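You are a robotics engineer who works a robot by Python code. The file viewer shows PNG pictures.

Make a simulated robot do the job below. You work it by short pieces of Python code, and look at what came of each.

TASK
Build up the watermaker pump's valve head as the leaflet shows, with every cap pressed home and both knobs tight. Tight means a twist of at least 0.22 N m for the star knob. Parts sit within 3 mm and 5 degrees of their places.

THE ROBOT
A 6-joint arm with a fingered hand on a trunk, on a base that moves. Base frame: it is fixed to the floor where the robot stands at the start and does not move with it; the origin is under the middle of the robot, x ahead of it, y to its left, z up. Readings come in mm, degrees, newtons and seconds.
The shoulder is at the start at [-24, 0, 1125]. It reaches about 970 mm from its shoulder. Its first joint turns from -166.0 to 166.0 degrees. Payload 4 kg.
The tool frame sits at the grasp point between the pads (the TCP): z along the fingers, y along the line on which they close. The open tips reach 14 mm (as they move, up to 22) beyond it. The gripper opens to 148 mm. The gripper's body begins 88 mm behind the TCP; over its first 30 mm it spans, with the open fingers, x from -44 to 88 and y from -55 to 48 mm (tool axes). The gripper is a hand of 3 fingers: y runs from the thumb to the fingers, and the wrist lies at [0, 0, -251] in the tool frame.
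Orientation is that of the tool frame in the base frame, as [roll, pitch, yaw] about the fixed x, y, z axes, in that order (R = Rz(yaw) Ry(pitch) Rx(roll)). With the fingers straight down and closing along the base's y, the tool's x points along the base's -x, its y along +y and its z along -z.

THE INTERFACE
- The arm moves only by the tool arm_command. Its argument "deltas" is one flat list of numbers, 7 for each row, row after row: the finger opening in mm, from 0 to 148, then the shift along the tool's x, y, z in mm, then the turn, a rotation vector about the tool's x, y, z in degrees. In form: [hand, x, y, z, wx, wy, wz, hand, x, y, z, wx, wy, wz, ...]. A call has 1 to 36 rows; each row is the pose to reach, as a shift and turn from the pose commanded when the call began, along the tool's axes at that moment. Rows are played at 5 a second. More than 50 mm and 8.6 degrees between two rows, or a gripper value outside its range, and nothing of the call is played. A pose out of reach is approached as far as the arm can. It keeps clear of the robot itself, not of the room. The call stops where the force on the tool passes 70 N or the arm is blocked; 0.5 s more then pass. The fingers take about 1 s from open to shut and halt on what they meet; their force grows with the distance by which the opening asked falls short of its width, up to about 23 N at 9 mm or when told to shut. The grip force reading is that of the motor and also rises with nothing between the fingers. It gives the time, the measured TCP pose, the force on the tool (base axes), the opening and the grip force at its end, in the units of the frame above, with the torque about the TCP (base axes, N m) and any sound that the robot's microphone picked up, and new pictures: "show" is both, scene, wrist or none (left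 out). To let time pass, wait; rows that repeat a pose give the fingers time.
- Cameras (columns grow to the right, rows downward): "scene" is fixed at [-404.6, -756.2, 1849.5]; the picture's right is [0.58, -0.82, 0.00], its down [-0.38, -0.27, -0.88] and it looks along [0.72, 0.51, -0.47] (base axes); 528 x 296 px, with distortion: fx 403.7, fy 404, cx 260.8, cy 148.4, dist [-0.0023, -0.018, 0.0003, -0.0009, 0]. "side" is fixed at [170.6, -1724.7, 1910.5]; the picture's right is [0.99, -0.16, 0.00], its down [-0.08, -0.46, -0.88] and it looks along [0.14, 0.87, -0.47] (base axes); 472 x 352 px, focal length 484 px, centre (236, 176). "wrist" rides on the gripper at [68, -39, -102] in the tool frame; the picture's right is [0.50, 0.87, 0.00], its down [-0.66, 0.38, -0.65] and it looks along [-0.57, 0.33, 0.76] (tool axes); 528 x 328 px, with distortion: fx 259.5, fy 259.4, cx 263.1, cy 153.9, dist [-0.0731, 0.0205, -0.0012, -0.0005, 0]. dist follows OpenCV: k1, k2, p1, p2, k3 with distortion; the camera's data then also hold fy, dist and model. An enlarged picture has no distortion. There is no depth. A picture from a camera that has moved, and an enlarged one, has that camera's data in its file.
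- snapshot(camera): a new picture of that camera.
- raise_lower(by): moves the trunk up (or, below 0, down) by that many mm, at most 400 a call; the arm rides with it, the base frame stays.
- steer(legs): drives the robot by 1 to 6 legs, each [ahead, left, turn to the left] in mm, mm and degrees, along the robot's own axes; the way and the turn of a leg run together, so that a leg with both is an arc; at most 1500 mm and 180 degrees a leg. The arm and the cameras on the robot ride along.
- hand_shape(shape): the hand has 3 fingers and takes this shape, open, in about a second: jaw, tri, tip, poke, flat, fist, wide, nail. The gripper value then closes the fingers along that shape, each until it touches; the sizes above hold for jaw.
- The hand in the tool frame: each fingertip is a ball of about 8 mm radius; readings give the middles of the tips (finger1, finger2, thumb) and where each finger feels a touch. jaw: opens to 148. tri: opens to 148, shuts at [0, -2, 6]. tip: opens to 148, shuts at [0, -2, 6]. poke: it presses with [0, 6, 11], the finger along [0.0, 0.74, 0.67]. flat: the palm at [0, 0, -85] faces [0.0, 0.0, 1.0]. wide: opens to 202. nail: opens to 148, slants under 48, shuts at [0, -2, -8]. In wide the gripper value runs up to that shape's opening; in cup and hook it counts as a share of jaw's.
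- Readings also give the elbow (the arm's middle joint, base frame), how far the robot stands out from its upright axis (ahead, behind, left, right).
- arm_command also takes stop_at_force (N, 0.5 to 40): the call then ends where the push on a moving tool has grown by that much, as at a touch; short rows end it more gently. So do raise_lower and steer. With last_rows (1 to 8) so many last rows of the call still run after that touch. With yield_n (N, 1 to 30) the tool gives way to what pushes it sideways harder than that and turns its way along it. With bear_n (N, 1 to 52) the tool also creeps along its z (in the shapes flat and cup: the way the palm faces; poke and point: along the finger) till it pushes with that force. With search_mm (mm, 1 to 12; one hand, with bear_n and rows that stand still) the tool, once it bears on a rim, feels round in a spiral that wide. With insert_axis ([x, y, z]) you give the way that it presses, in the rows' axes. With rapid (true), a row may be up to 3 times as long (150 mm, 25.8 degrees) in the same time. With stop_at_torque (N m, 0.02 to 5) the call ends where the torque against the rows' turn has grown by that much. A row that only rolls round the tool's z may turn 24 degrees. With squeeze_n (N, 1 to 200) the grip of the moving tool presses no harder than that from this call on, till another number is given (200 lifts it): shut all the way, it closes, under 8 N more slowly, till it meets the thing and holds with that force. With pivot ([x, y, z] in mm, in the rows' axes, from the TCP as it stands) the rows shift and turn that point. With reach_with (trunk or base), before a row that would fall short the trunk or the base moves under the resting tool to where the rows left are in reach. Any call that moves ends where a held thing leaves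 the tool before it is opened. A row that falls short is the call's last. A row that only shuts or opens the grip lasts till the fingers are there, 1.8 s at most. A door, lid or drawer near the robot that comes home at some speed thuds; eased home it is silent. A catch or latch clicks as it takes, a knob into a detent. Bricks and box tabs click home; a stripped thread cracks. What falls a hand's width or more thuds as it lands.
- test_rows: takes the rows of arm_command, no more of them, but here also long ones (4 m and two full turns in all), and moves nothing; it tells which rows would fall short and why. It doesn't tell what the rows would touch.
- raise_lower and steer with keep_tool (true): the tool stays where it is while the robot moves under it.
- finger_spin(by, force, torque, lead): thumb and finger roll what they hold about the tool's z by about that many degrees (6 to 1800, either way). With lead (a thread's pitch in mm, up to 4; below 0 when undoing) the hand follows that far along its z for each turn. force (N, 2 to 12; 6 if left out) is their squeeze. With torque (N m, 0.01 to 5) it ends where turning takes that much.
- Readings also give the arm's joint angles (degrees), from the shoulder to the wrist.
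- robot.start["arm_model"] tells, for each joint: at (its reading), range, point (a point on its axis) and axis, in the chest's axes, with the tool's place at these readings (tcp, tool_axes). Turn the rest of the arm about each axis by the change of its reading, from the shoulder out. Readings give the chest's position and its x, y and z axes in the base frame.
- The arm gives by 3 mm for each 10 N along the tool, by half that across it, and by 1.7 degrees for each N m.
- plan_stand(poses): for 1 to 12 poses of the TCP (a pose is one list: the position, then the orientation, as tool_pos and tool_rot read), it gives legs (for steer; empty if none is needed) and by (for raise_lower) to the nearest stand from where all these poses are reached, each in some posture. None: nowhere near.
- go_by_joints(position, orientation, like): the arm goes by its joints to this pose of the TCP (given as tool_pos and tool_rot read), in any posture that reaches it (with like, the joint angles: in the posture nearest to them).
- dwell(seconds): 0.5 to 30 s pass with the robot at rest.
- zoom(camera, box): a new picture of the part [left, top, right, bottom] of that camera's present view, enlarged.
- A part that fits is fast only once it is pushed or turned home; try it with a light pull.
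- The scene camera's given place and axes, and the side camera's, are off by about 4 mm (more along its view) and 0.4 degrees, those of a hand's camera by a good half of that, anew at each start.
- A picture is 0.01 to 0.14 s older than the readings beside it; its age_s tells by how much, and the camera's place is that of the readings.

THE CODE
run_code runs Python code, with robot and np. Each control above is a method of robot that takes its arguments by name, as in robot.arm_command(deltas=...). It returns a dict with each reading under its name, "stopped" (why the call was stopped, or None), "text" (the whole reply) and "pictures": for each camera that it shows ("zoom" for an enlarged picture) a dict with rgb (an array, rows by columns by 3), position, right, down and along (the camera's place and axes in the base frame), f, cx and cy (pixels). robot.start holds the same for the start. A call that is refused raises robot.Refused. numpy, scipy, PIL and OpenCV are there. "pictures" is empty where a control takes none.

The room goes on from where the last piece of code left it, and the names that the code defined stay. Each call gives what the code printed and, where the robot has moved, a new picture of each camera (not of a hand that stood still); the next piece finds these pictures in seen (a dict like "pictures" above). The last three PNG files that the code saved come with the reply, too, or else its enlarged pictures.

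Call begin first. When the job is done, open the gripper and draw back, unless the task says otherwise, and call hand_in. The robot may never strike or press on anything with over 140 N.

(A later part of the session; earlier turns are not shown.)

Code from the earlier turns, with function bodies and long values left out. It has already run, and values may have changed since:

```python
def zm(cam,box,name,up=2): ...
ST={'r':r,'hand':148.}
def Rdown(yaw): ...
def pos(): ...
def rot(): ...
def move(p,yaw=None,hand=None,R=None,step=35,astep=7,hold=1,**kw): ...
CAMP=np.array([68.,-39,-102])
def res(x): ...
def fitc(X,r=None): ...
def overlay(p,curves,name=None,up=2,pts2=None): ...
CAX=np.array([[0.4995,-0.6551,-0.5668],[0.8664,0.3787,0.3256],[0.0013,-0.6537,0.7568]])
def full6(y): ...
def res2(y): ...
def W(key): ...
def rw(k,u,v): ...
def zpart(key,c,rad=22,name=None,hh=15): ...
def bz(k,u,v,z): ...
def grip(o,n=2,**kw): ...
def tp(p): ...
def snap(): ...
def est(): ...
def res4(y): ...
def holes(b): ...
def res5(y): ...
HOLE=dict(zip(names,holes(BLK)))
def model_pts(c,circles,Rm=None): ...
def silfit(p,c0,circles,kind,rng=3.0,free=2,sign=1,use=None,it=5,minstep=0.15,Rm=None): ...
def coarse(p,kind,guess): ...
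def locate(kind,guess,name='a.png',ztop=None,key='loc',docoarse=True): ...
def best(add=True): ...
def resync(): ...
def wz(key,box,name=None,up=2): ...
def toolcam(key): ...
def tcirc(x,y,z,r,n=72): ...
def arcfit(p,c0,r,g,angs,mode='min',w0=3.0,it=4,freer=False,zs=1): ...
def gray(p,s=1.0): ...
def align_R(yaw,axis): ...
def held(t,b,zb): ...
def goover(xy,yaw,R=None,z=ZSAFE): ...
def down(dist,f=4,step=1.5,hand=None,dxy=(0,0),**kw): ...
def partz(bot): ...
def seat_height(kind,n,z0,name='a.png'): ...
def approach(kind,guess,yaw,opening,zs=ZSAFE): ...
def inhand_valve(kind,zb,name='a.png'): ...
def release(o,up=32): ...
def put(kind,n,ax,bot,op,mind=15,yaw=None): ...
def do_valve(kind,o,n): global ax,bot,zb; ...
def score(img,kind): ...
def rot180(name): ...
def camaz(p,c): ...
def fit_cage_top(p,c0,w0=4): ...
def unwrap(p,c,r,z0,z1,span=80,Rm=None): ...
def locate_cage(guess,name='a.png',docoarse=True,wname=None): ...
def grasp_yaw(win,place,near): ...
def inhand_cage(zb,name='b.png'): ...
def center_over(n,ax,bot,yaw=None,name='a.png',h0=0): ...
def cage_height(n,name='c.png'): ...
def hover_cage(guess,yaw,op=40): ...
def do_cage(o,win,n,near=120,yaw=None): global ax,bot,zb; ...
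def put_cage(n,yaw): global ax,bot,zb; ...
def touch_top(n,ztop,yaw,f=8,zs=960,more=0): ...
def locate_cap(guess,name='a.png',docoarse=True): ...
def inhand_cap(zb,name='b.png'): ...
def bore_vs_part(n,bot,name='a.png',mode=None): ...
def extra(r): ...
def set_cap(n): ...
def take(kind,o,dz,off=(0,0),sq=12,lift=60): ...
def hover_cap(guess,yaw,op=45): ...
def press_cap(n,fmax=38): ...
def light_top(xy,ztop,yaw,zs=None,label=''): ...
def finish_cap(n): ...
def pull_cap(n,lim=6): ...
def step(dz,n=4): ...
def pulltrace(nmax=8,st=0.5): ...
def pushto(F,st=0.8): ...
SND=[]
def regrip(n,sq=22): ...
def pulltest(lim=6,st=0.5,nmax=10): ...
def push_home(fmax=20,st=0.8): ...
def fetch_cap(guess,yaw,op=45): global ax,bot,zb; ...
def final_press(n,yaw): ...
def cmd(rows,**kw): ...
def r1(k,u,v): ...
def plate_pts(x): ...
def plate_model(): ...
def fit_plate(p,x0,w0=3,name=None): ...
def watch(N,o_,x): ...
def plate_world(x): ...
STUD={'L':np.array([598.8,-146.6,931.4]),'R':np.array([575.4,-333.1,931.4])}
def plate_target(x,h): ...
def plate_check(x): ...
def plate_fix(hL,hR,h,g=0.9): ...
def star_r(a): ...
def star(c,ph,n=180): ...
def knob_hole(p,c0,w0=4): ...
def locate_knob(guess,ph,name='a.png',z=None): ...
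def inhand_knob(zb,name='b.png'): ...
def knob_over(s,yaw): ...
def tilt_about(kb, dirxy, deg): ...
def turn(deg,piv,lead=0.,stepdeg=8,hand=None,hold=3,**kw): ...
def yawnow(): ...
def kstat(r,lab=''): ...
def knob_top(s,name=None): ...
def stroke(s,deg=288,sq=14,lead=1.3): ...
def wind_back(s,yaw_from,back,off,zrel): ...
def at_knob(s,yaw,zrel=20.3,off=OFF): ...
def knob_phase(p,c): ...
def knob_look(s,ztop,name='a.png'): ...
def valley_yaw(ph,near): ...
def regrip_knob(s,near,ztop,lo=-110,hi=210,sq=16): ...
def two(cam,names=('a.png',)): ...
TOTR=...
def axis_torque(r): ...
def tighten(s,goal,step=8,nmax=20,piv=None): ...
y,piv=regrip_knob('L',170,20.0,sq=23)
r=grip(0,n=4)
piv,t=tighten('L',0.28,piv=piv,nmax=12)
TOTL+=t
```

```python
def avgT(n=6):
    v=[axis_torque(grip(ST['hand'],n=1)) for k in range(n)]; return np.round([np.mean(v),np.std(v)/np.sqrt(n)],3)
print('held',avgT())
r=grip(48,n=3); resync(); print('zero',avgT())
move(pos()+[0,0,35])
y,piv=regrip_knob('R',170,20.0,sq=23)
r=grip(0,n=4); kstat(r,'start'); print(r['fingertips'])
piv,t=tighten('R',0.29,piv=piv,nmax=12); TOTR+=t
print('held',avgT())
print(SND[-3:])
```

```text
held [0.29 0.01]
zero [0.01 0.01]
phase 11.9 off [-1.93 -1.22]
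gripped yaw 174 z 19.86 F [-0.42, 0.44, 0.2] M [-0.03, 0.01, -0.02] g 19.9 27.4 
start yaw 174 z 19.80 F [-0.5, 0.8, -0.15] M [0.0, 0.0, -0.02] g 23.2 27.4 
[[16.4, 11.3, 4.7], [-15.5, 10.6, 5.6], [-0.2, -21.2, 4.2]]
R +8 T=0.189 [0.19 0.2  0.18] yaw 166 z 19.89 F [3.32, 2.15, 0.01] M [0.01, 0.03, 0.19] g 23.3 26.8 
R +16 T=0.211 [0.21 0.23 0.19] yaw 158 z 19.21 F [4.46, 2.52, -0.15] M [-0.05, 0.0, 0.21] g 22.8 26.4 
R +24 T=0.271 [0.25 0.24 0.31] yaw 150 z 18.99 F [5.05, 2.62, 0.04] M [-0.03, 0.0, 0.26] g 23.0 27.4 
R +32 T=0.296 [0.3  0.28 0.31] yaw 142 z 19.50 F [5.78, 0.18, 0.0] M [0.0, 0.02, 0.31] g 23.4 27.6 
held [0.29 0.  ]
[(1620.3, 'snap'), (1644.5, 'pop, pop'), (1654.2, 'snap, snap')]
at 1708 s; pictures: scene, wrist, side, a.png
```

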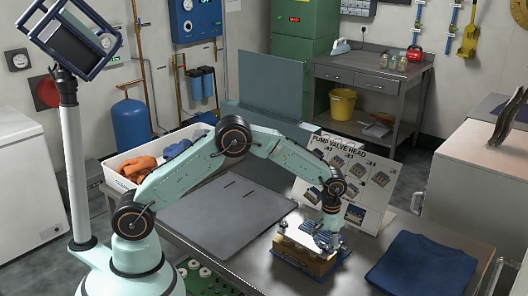

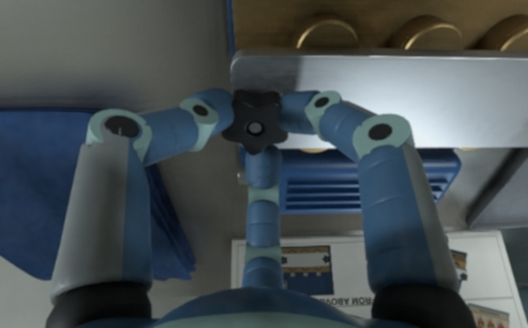

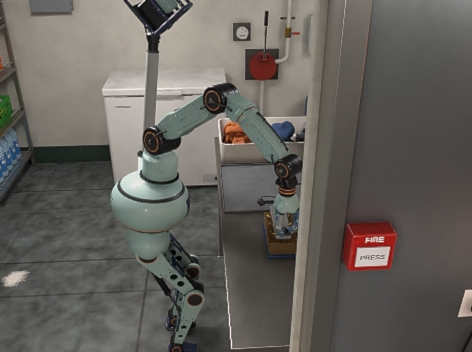

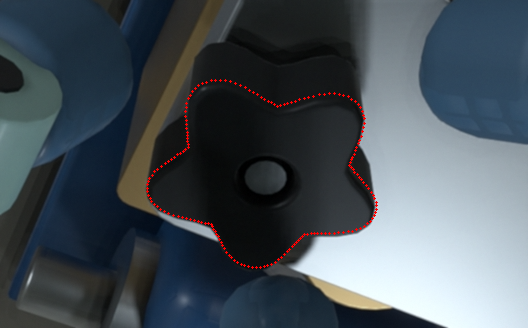

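```python
F=np.array(grip(0,n=3)['mean force']); d=np.clip(F[:2]*0.15,-1,1); move(pos()+[*d,0],hold=0); piv=piv+d
piv,t=tighten('R',0.32,step=5,piv=piv,nmax=3); TOTR+=t
print('held',avgT())
r=grip(48,n=3); resync(); print('zero',avgT())
move(pos()+[0,0,35])
y,piv=regrip_knob('L',170,20.0,sq=23)
r=grip(0,n=4); kstat(r,'start'); print(r['fingertips'])
piv,t=tighten('L',0.31,step=6,piv=piv,nmax=8); TOTL+=t
print('held',avgT())
print(SND[-3:])
```

```text
R +5 T=0.278 [0.29 0.26 0.28] yaw 137 z 19.11 F [4.03, -0.5, 0.06] M [-0.02, 0.0, 0.3] g 22.8 27.0 
R +10 T=0.321 [0.32 0.32 0.32] yaw 133 z 19.04 F [3.4, -1.26, 0.04] M [0.0, 0.01, 0.33] g 23.4 27.4 
held [0.3  0.01]
zero [0.01 0.01]
phase 70.0 off [-2.27 -0.19]
gripped yaw 160 z 19.76 F [0.09, -0.27, 0.08] M [-0.02, 0.06, 0.02] g 16.4 28.2 
start yaw 160 z 19.55 F [0.27, -0.39, 0.11] M [-0.05, 0.03, 0.05] g 23.5 28.4 
[[16.5, 11.1, 5.2], [-17.2, 11.1, 5.3], [-0.3, -20.1, 5.3]]
L +6 T=0.218 [0.23 0.22 0.2 ] yaw 154 z 19.33 F [3.41, -0.74, -0.22] M [-0.07, 0.05, 0.23] g 22.7 27.4 
L +12 T=0.244 [0.22 0.24 0.27] yaw 149 z 19.80 F [5.31, -1.2, 0.43] M [0.01, -0.04, 0.22] g 23.3 28.8 
L +18 T=0.374 [0.37 0.37 0.38] yaw 143 z 19.89 F [5.08, -3.23, 0.08] M [0.03, -0.01, 0.38] g 23.1 29.1 
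held [0.35 0.01]
[(1620.3, 'snap'), (1644.5, 'pop, pop'), (1654.2, 'snap, snap')]
at 1741 s; pictures: scene, wrist, side, a.png
```

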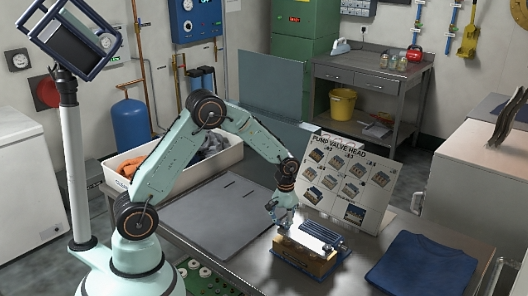

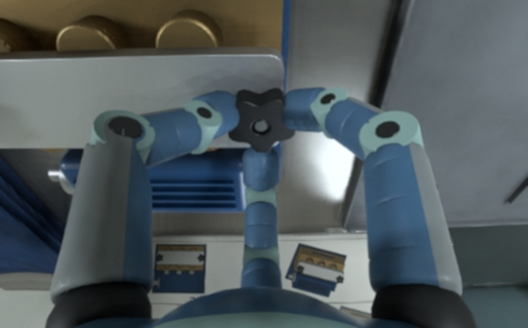

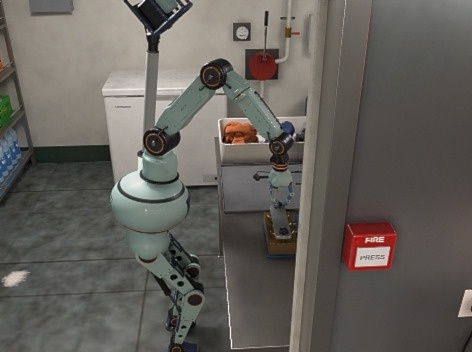

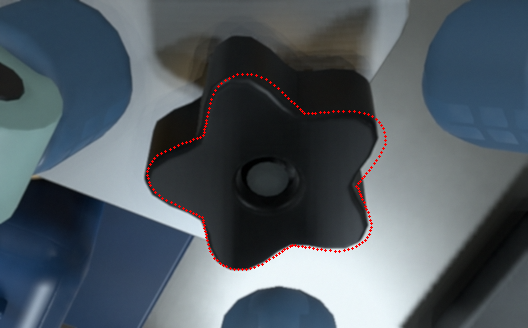

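```python
r=grip(48,n=3); resync(); print('zero',avgT(4))
at_knob('L',170,20.3); knob_look('L',20.0,'b.png')
move(pos()+[0,0,35])
y,piv=regrip_knob('R',170,20.0,sq=23)
r=grip(0,n=4); kstat(r,'start'); print(r['fingertips'])
piv,t=tighten('R',0.32,step=5,piv=piv,nmax=8); TOTR+=t
print('held',avgT())
r=grip(48,n=3); resync(); print('zero',avgT(4))
at_knob('R',170,20.3); knob_look('R',20.0,'c.png')
print(SND[-3:])
```

```text
zero [-0.    0.01]
phase 68.2 off [-2.71 -0.45]
phase 50.9 off [-2.79 -1.04]
gripped yaw 141 z 19.22 F [0.09, -0.24, 0.15] M [-0.02, -0.02, 0.04] g 22.6 26.9 
start yaw 141 z 19.22 F [0.27, -0.26, -0.18] M [0.04, 0.04, 0.08] g 23.5 26.7 
[[16.6, 11.4, 4.4], [-15.9, 11.0, 4.9], [-0.1, -21.2, 5.9]]
R +5 T=0.316 [0.3  0.33 0.32] yaw 137 z 19.21 F [4.19, -1.26, 0.11] M [-0.02, 0.06, 0.3] g 23.0 26.7 
R +10 T=0.324 [0.32 0.35 0.31] yaw 132 z 19.24 F [1.76, -1.44, -0.06] M [-0.02, 0.03, 0.32] g 23.2 26.6 
held [0.35 0.01]
zero [0.01 0.  ]
phase 43.3 off [-2.32 -0.95]
[(1620.3, 'snap'), (1644.5, 'pop, pop'), (1654.2, 'snap, snap')]
at 1776 s; pictures: scene, wrist, side, b.png, a.png, c.png
```

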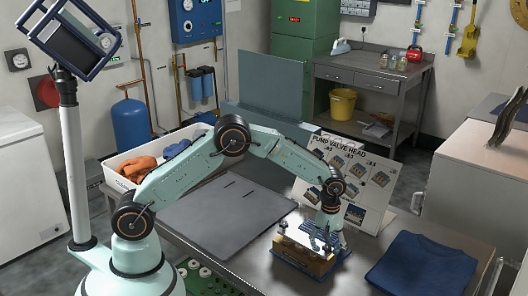

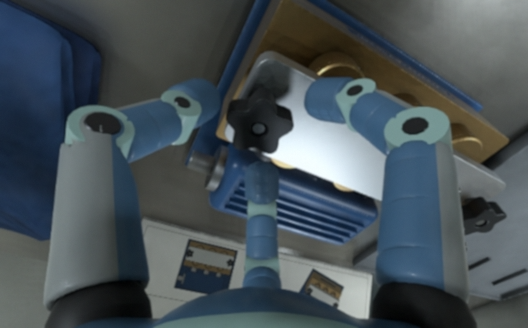

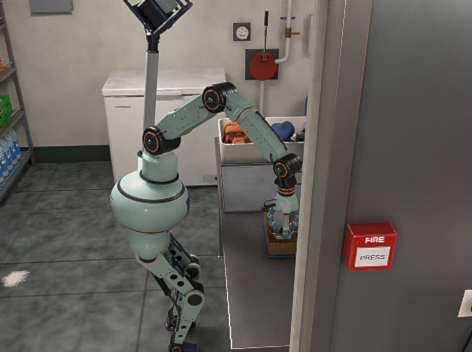

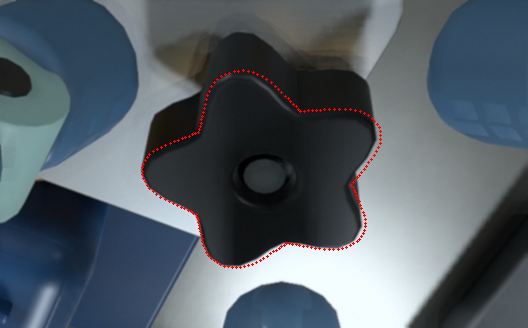

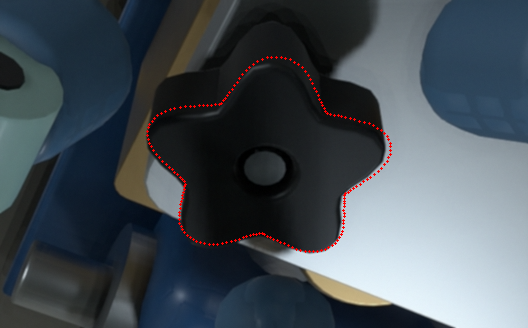

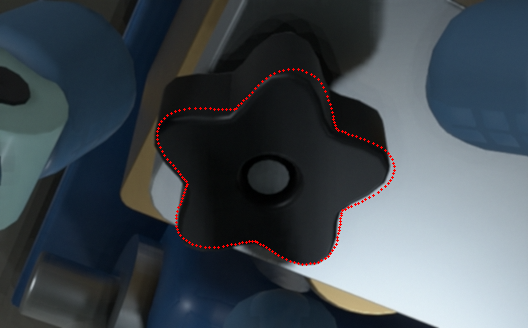

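```python
move(pos()+[0,0,70]); resync()
print(HOLE)
c=(STUD['L']+STUD['R'])/2
# view of the back row: camera on the far side
for yaw in [170,100]:
    print(yaw, Rdown(yaw)@CAMP, Rdown(yaw)@CAX[:,2])
move([*c[:2],1010],150,hold=3)
wz('fin1',None,'a.png')
move([*c[:2],1010],60,hold=0); move([c[0]+10,c[1],1010],-35,hold=3)
wz('fin2',None,'b.png')
```

```text
{'bl': array([ 620.04, -187.61]), 'bm': array([ 613.05, -243.18]), 'br': array([ 606.07, -298.74]), 'fl': array([ 568.44, -181.13]), 'fm': array([ 561.46, -236.69]), 'fr': array([ 554.48, -292.26])}
170 [-73.74 -26.6  102.  ] [ 0.61  0.22 -0.76]
100 [-50.22  60.19 102.  ] [ 0.42 -0.5  -0.76]
at 1786 s; pictures: scene, wrist, side, a.png, b.png
```

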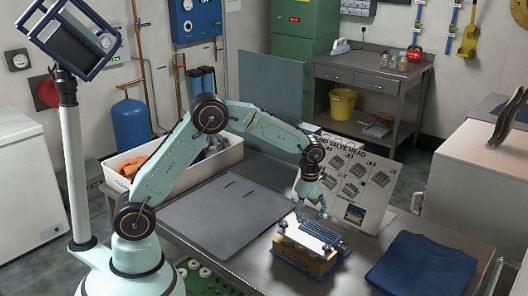

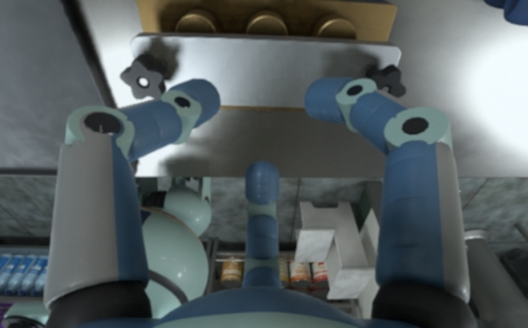

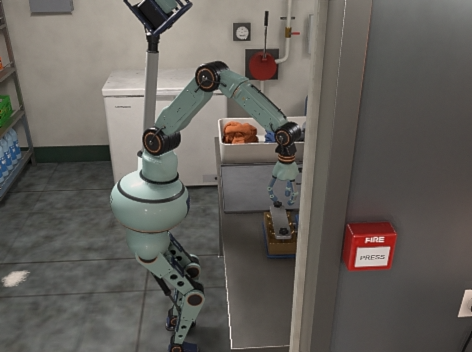

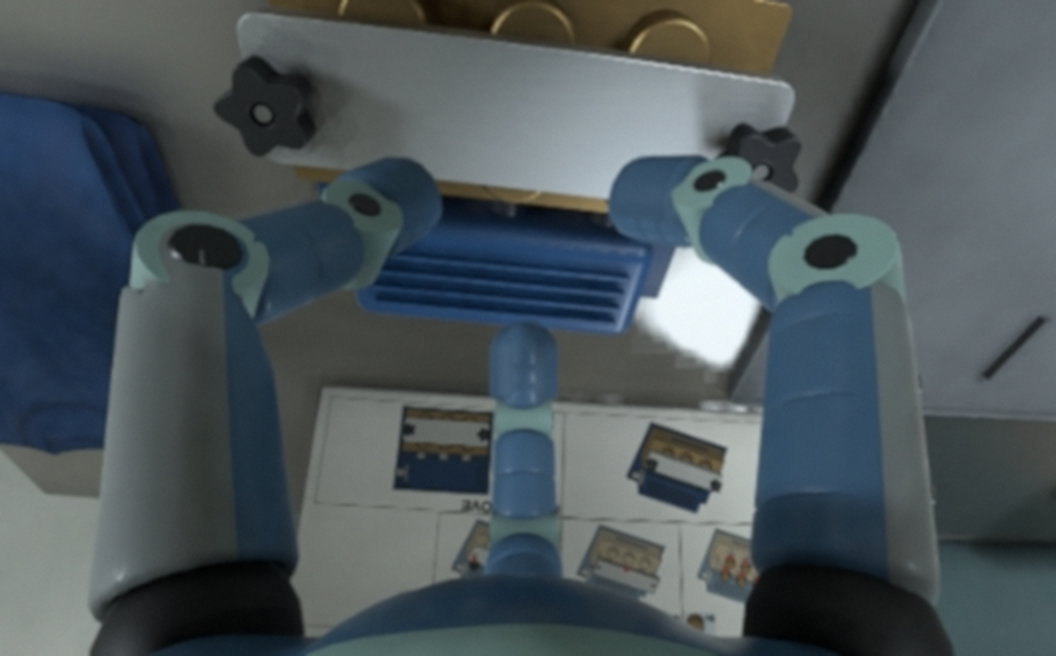

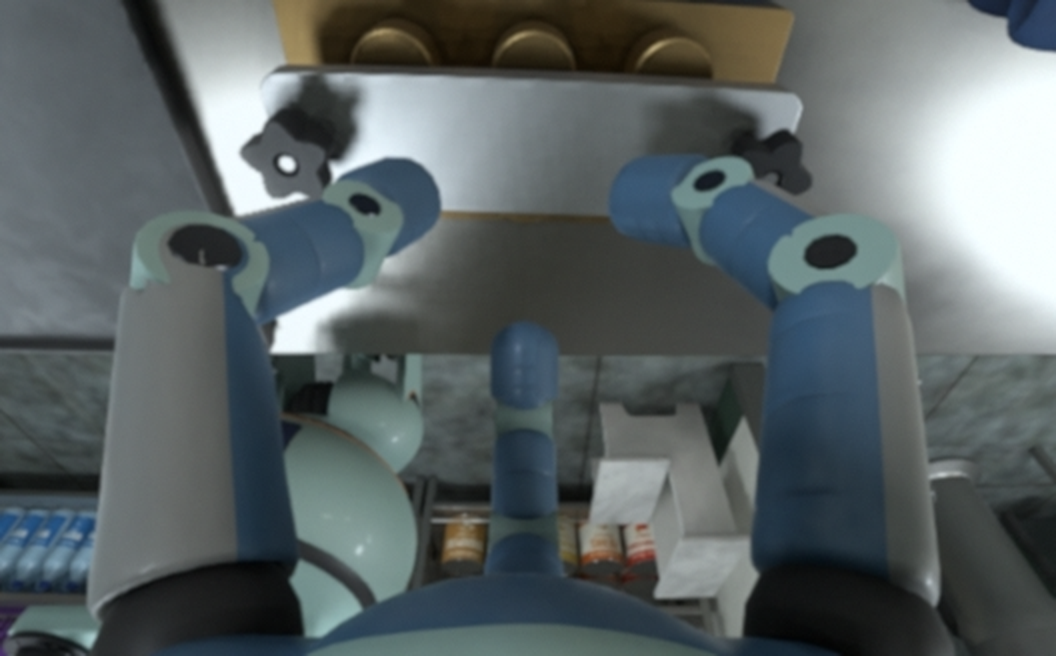

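```python
move([590,-240,1080],20,hold=0)
move([540,-130,1130],60,hold=2)
r=robot.dwell(seconds=5); print(r['text'])
zm('scene',[268,215,352,280],'a.png'); zm('side',[262,200,302,262],'b.png')
print(SND)
```

```text
time_s: 1795.5
tool_pos: [539.7, -129.5, 1130.9]
tool_rot: [-180.0, -0.1, 59.6]
ft_force: [-0.1, 0.0, 0.0]
mean force: [0.0, 0.1, -0.08]
moment: [0.0, -0.04, 0.02]
opening: 48.1
grip_force: 0.1
shape: tip
fingertips: [[28.2, 15.9, 6.5], [-27.9, 16.4, 6.7], [0.6, -32.1, 6.9]]
joint angles: [35.6, 4.7, 0.0, 102.6, 4.9, 66.6, -6.9]
elbow: [273.4, 67.8, 1481.0]
trunk travel left (down, up): [-275.0, 42.0]
robot x, y, heading: [196.0, 109.1, 0.1]
stands out: [412.0, 278.0, 353.0, 309.0]
chest position: [139.2, 107.5, 1129.0]
chest axes: [[0.9912, 0.0014, -0.1322], [-0.0014, 1.0, 0.0], [0.1322, 0.0002, 0.9912]]
[(878.8, 'pop'), (890.8, 'snap'), (924.7, 'snap'), (960.5, 'snap'), (997.8, 'snap'), (1395.4, 'pop, pop'), (1403.5, 'snap, snap'), (1613.0, 'pop'), (1620.3, 'snap'), (1644.5, 'pop, pop'), (1654.2, 'snap, snap')]
at 1795 s; pictures: scene, wrist, side, a.png, b.png
```

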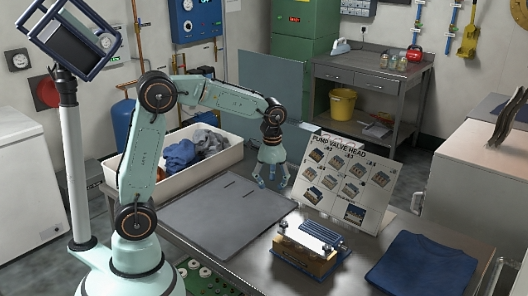

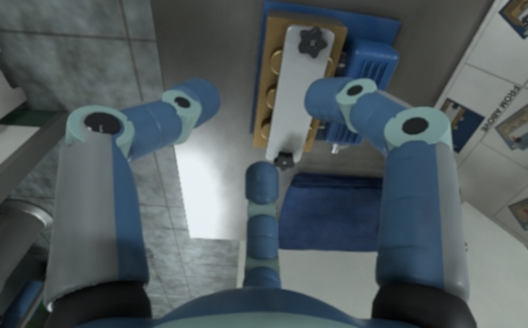

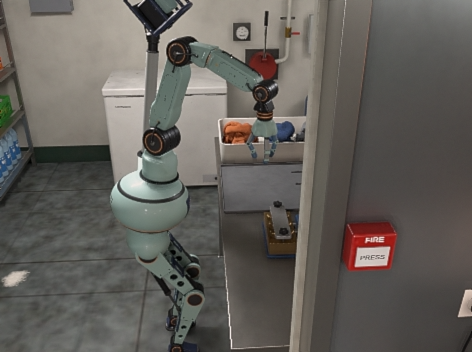

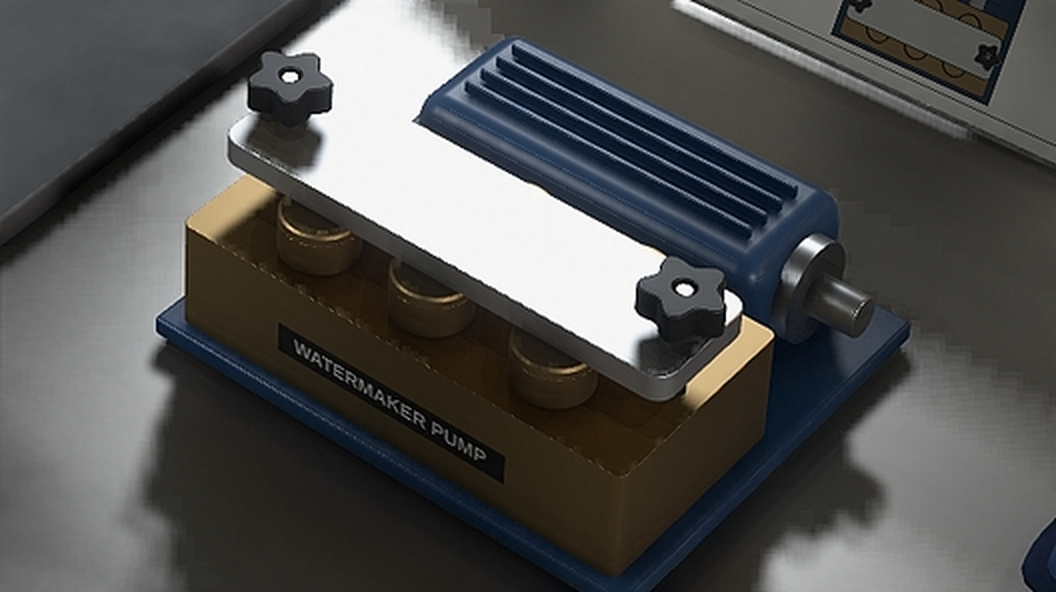

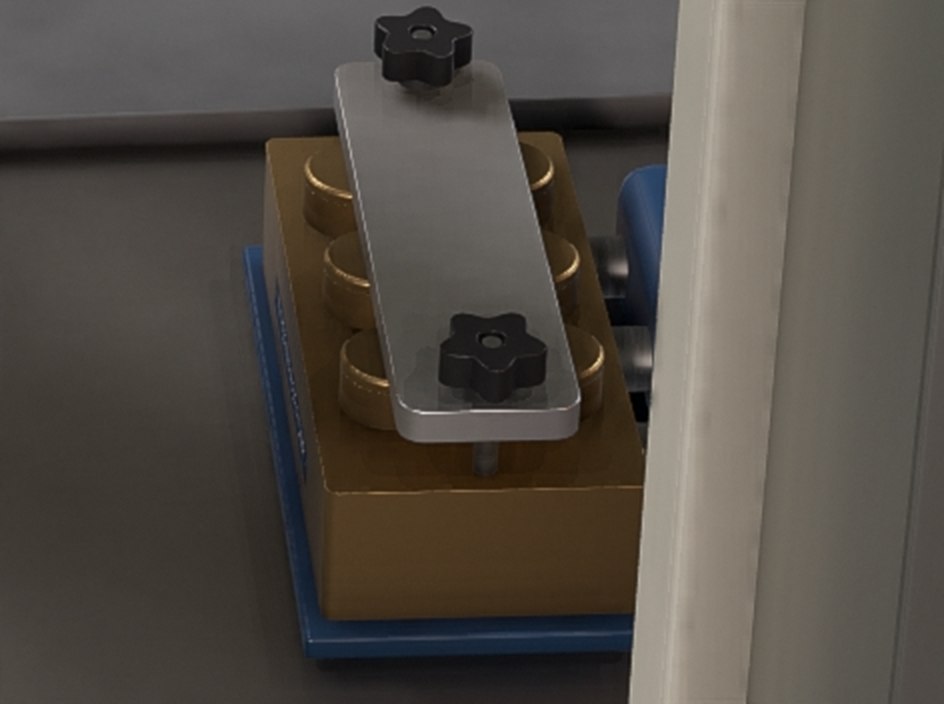

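Request:
hand_in()

```text
Handed in.
```

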